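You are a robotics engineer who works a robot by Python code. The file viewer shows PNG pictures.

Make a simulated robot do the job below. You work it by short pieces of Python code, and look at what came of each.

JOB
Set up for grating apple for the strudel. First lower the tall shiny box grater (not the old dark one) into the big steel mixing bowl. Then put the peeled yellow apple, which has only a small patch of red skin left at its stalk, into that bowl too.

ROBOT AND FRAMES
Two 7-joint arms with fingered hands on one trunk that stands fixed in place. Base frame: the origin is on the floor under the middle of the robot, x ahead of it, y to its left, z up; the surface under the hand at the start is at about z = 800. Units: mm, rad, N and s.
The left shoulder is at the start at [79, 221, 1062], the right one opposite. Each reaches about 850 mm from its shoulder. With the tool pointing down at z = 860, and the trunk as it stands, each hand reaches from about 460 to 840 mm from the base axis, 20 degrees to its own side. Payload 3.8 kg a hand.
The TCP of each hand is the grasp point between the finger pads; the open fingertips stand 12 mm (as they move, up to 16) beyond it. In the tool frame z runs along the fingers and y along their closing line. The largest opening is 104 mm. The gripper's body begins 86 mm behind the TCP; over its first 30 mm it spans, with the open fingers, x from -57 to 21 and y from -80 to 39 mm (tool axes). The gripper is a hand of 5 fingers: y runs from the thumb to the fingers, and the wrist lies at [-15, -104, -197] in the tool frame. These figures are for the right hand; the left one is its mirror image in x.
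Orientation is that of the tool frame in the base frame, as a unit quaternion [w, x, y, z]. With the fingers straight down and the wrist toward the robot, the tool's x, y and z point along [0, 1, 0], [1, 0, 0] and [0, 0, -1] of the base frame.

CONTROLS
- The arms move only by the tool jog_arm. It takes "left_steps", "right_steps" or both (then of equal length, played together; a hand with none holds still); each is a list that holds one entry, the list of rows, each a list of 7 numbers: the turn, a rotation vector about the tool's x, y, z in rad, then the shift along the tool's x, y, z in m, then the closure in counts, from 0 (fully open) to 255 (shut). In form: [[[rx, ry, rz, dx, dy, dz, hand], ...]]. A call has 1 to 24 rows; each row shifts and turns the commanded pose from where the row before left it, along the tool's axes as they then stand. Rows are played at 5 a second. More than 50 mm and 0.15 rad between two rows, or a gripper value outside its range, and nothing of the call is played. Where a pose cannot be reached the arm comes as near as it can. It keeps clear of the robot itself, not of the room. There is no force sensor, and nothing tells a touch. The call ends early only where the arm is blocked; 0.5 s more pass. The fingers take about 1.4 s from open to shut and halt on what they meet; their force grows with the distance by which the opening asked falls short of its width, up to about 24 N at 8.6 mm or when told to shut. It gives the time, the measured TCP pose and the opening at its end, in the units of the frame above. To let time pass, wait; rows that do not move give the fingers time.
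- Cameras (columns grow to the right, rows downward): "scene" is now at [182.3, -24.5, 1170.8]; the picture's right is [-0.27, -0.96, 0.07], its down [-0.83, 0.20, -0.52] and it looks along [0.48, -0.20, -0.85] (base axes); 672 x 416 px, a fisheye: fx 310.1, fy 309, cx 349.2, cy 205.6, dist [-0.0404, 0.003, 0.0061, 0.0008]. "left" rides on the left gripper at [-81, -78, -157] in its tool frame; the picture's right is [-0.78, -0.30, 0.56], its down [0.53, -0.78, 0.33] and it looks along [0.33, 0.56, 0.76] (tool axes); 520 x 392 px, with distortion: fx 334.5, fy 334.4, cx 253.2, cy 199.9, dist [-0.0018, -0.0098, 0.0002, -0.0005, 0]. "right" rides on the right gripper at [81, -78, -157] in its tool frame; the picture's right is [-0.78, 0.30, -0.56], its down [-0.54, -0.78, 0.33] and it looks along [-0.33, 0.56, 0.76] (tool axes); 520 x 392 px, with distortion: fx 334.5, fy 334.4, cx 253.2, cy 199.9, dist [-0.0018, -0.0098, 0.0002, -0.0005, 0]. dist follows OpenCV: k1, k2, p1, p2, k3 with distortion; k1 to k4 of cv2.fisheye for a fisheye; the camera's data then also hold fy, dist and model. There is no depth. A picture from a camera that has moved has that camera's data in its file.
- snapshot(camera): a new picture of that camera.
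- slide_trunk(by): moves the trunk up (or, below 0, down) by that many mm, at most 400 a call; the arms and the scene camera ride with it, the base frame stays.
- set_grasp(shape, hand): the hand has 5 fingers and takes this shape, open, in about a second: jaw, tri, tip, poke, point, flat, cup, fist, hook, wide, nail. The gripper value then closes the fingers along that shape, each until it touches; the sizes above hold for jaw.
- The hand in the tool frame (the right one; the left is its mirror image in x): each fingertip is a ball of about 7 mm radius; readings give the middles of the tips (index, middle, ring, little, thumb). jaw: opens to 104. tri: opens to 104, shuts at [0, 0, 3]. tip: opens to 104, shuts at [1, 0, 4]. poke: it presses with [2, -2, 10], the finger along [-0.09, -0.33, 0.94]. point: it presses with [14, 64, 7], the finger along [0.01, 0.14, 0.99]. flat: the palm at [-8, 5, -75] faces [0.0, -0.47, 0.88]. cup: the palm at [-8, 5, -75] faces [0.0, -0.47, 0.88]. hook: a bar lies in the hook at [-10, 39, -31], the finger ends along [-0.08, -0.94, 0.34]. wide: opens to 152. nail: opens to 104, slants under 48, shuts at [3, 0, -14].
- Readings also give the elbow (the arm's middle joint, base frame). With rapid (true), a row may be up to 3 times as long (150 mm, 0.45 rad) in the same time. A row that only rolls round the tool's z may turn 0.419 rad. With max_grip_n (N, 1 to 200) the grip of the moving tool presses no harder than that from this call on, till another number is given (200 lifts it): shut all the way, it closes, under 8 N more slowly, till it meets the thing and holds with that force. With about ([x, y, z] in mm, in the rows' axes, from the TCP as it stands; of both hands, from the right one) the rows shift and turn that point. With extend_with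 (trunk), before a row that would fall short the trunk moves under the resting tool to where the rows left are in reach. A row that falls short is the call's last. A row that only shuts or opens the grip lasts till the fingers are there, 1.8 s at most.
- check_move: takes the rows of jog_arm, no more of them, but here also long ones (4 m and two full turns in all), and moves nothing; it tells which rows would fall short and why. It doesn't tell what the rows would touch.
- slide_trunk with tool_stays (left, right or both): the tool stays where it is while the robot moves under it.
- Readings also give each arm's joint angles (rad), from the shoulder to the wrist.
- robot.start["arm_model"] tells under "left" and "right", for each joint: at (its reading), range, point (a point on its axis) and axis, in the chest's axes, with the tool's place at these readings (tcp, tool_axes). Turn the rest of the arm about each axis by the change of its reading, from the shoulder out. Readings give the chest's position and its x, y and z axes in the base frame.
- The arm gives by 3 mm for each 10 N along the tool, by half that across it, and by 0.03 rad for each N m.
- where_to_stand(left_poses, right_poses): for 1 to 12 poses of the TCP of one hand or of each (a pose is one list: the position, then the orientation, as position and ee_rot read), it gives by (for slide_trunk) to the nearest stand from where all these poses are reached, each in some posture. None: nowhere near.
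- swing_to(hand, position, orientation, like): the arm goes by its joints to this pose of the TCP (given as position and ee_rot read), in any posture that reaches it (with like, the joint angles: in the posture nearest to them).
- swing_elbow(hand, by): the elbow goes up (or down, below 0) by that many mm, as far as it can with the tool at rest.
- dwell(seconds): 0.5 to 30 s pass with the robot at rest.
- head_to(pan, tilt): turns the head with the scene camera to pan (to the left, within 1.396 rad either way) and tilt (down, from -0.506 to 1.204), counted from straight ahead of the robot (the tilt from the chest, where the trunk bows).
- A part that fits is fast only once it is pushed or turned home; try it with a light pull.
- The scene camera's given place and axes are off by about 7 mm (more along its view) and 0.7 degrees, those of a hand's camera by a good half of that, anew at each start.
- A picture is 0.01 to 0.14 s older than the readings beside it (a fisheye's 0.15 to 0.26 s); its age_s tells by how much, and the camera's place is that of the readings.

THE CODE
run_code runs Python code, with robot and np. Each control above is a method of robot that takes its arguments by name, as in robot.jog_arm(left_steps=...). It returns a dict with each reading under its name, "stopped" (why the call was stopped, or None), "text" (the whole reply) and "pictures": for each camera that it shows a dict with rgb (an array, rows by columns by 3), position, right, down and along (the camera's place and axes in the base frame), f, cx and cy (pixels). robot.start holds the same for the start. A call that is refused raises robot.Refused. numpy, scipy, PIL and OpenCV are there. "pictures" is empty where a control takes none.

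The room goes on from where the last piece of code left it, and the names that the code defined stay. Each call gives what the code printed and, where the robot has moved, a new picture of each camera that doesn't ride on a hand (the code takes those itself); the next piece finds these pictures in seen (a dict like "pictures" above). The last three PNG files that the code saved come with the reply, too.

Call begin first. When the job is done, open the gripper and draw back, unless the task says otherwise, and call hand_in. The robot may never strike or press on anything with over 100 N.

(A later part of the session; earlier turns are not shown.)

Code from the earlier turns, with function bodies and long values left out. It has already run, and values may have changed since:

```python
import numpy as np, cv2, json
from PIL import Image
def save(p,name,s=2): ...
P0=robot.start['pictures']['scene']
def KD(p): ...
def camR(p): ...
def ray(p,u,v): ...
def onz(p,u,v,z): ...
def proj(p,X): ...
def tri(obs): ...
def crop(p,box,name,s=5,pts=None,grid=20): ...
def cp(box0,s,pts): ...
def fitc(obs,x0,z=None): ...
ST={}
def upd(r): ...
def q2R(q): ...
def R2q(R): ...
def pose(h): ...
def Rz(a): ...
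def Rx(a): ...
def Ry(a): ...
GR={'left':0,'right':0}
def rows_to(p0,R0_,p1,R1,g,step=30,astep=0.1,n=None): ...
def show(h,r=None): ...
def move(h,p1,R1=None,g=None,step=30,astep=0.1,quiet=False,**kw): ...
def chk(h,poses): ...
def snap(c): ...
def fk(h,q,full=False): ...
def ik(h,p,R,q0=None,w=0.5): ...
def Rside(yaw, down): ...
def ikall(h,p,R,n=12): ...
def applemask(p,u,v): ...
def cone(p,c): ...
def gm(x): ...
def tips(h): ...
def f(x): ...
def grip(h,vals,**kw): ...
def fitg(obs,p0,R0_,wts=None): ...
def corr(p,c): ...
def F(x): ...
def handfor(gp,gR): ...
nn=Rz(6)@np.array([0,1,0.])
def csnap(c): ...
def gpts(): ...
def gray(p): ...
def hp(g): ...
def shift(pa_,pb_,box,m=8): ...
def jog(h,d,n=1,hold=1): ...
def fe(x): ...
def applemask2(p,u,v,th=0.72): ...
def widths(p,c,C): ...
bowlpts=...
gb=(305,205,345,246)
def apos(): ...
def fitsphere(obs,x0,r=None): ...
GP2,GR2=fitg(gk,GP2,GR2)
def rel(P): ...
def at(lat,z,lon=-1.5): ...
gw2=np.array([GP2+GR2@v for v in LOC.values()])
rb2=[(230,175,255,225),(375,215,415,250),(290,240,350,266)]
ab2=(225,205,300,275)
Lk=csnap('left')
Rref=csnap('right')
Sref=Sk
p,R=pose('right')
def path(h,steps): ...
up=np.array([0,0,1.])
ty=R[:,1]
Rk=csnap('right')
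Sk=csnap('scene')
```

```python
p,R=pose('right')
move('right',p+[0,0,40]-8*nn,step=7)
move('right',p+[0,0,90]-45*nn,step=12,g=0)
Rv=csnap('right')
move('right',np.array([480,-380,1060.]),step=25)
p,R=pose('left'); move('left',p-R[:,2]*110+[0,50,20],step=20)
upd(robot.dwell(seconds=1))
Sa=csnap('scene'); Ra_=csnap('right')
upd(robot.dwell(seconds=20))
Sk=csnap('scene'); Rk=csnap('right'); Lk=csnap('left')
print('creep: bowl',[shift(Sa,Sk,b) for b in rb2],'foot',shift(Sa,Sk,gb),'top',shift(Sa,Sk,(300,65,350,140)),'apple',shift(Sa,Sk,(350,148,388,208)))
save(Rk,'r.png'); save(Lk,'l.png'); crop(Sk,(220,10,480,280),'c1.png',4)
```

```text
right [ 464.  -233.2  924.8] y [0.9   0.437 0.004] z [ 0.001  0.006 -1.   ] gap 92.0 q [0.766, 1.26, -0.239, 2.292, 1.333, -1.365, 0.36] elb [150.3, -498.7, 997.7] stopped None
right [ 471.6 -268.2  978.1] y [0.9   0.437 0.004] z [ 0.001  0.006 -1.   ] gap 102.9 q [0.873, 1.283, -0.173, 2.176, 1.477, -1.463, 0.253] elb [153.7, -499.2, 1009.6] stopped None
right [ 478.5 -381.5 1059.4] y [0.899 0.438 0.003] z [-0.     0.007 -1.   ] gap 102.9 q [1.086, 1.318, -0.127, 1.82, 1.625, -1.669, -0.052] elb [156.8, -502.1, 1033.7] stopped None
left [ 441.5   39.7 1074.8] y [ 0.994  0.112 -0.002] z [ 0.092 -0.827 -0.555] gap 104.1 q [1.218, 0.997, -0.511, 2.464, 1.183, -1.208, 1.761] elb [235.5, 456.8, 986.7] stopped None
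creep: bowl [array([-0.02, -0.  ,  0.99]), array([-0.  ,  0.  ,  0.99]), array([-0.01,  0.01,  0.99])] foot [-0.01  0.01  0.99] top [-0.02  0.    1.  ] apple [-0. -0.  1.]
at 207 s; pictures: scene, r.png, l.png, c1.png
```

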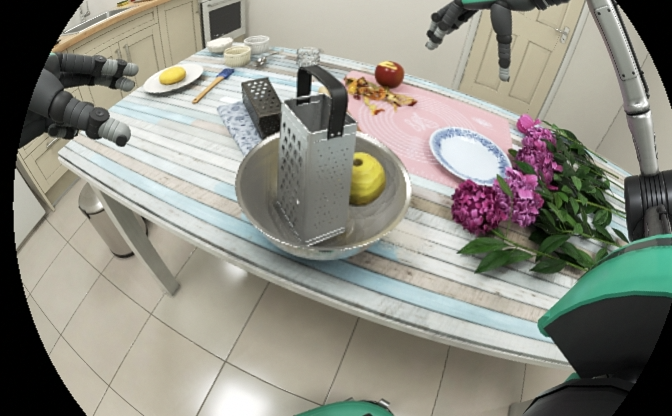

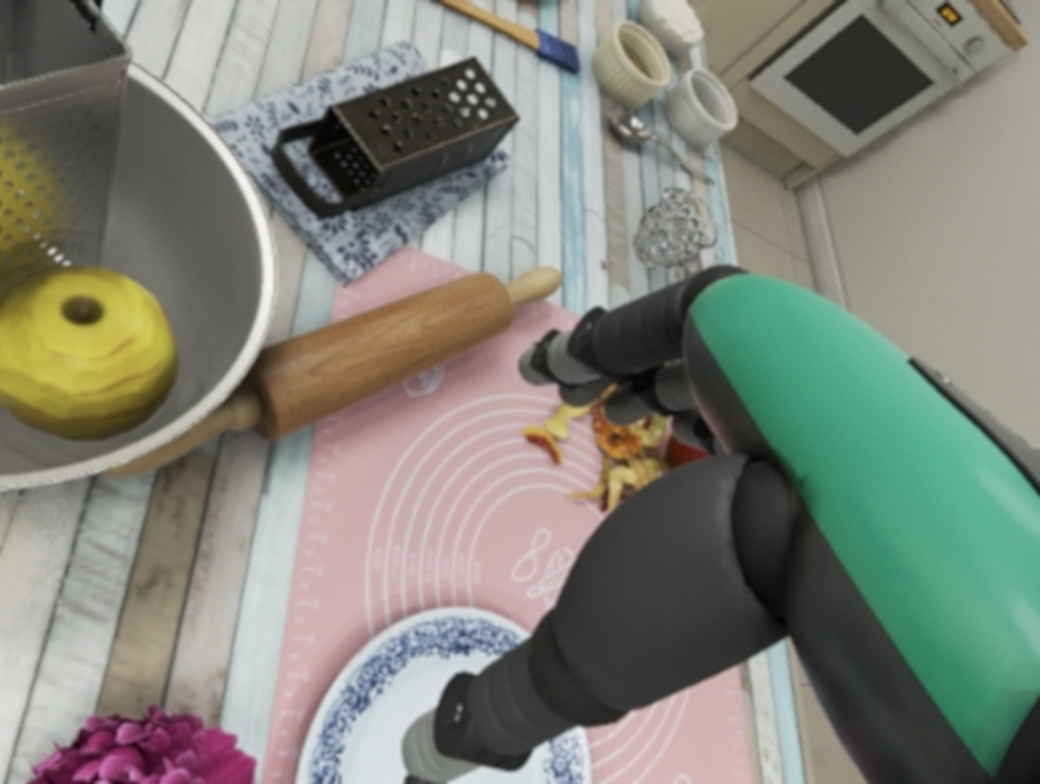

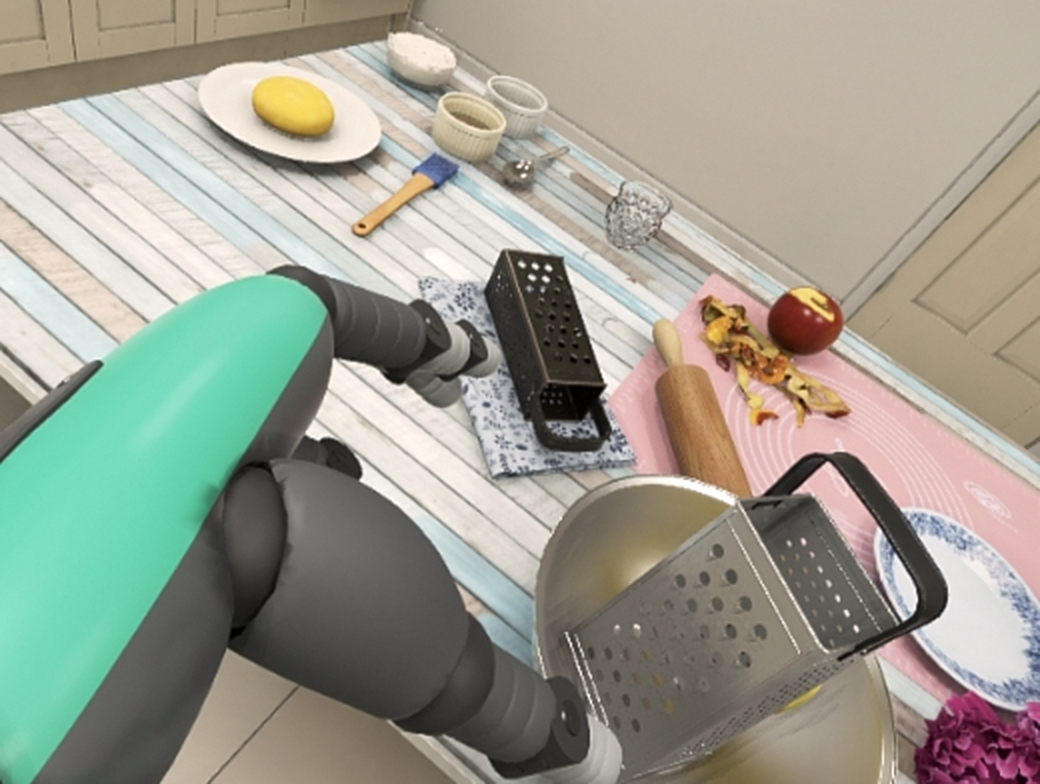

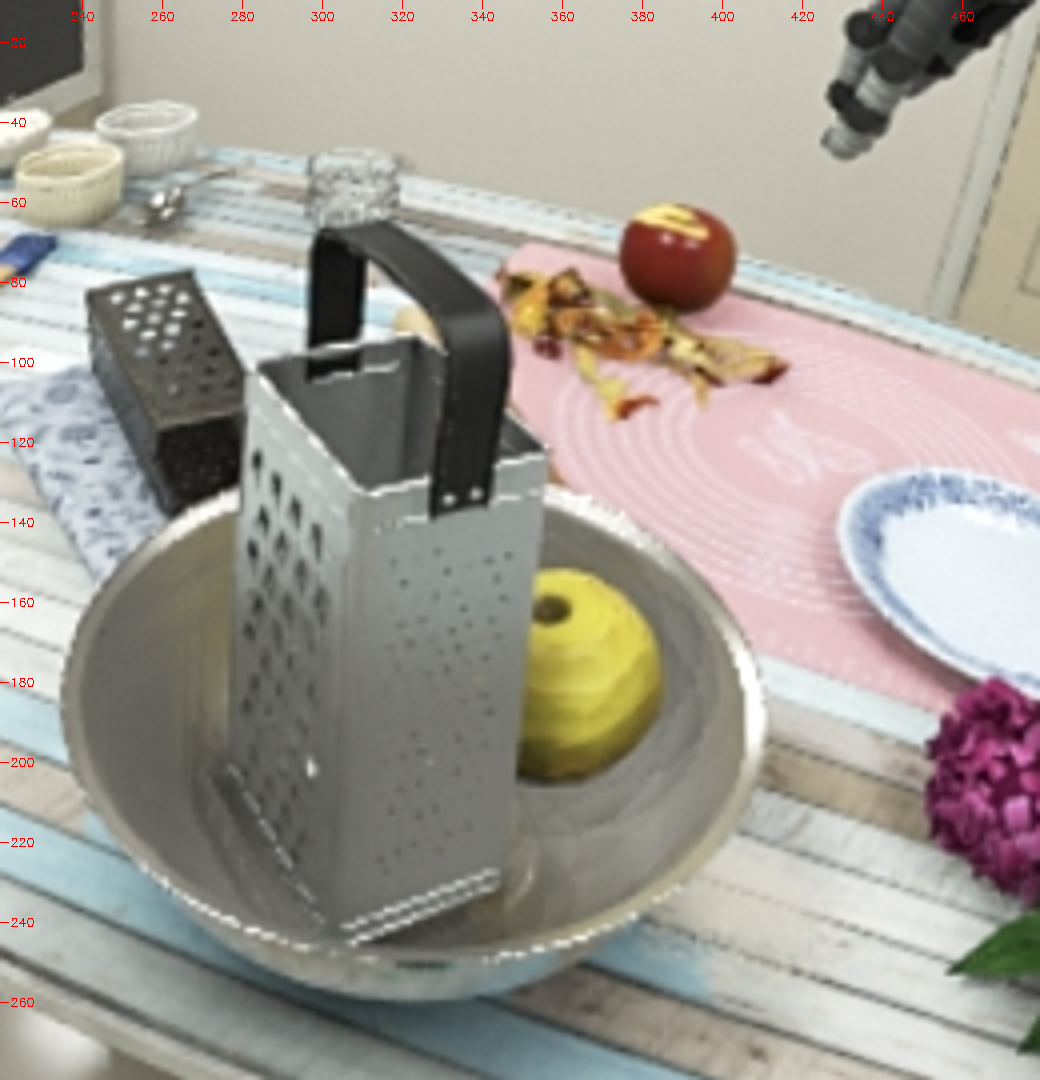

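```python
so=[(Rk,u/2,v/2) for u,v in [(90,266),(150,292),(178,360),(150,418),(85,439),(20,420),(25,285)]]+[(Sk,u,v) for u,v in cp((220,10),4,[(560,568),(625,595),(663,670),(640,745),(560,783)])]
c,res=fitsphere(so,[465,-222,870]); print('apple',c,res)
gk=[(Sk,k,*uv) for k,uv in zip(['tnl','tnr','tfl','tfr','bnr','bfl'],cp((220,10),4,[(358,496),(550,452),(246,366),(420,334),(506,882),(222,765)]))]+[(Lk,k,u/2,v/2) for k,u,v in [('tfl',740,499),('tnl',822,656),('bfl',560,634)]]
fitg(gk,GP2,GR2)
upd(robot.head_to(pan=-0.284,tilt=0.792)); upd(robot.dwell(seconds=0.6))
Sf=snap('scene')
Image.fromarray(np.vstack([P0['rgb'][:290,80:],Sf['rgb'][:290,80:]])).resize((1184,1160),Image.LANCZOS).save('cmp.png')
print(ST['left_finger_gap'],ST['right_finger_gap'])
```

```text
apple [ 467.1 -227.5  866.4   40.3] [ 1.2  0.5 -1.4  0.6  0.7  0.9 -1.2  0.5 -0.4 -0.6 -0.1 -0.5]
grater base [ 456.4 -145.4  824.3] rpy [2.4 0.3 6.6] res [-0.  -0.5  1.2 -0.2 -0.4 -1.   0.2 -0.8 -0.6  0.9 -0.2  1.6 -1.4  2.1
  0.  -0.5  1.  -1.9]
104.1 102.9
at 208 s; pictures: scene, cmp.png
```

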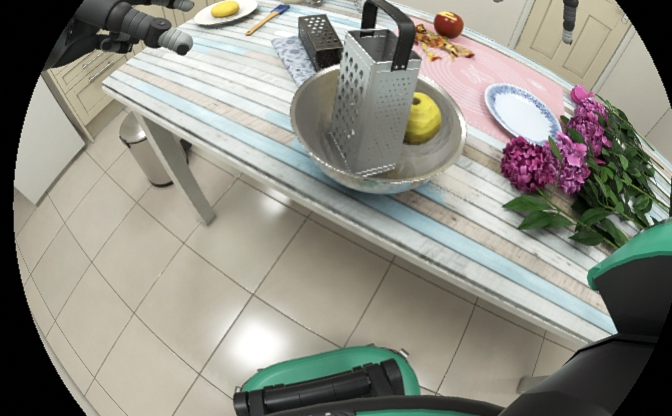

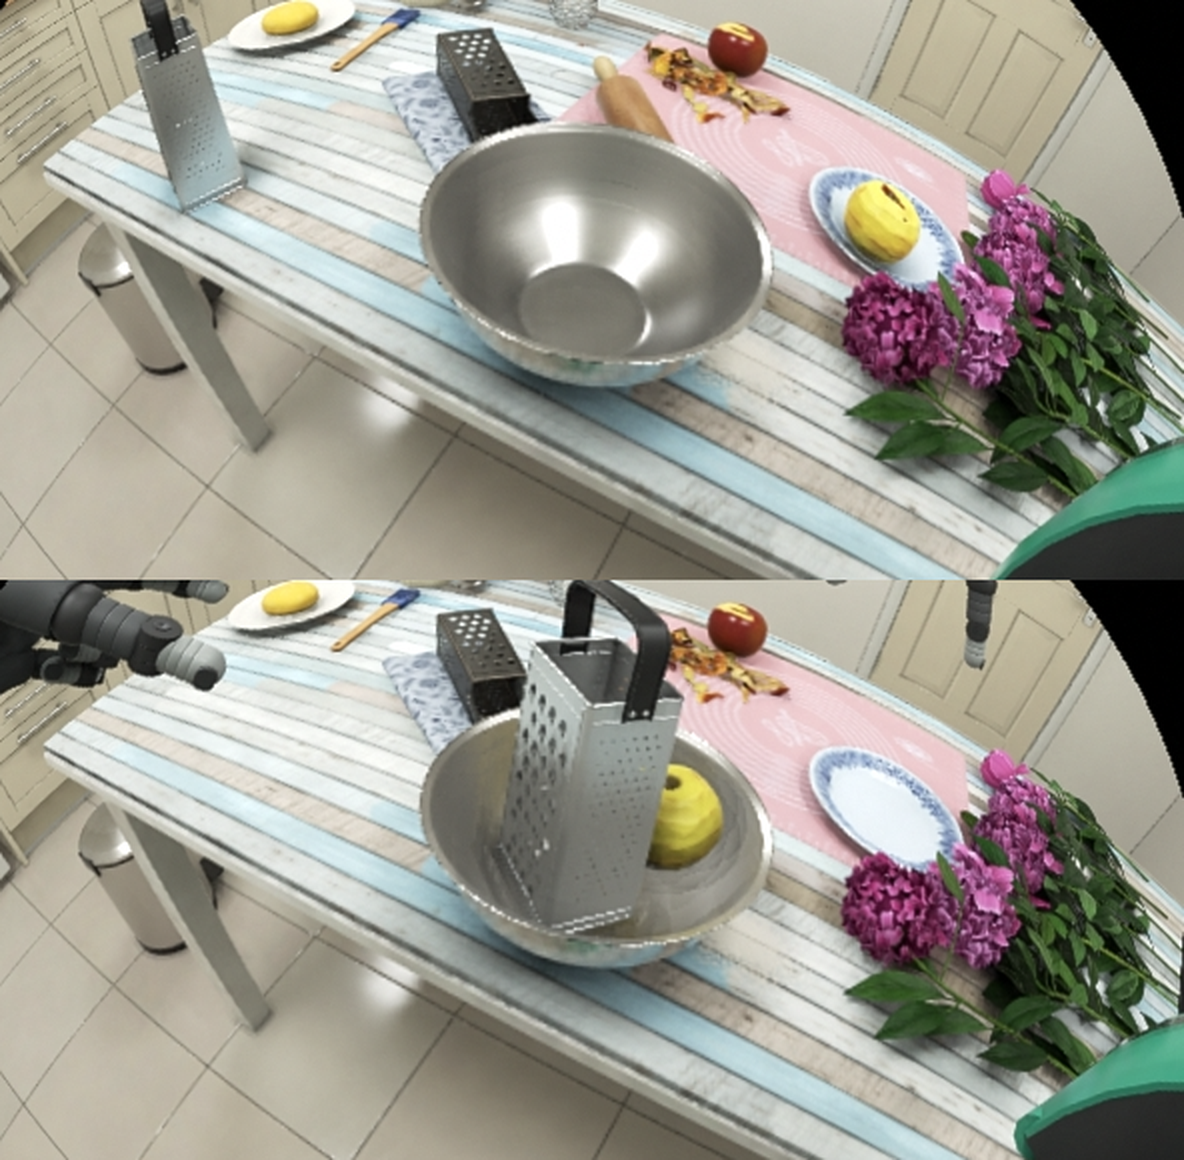

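Request:
hand_in()

```text
Handed in.
```

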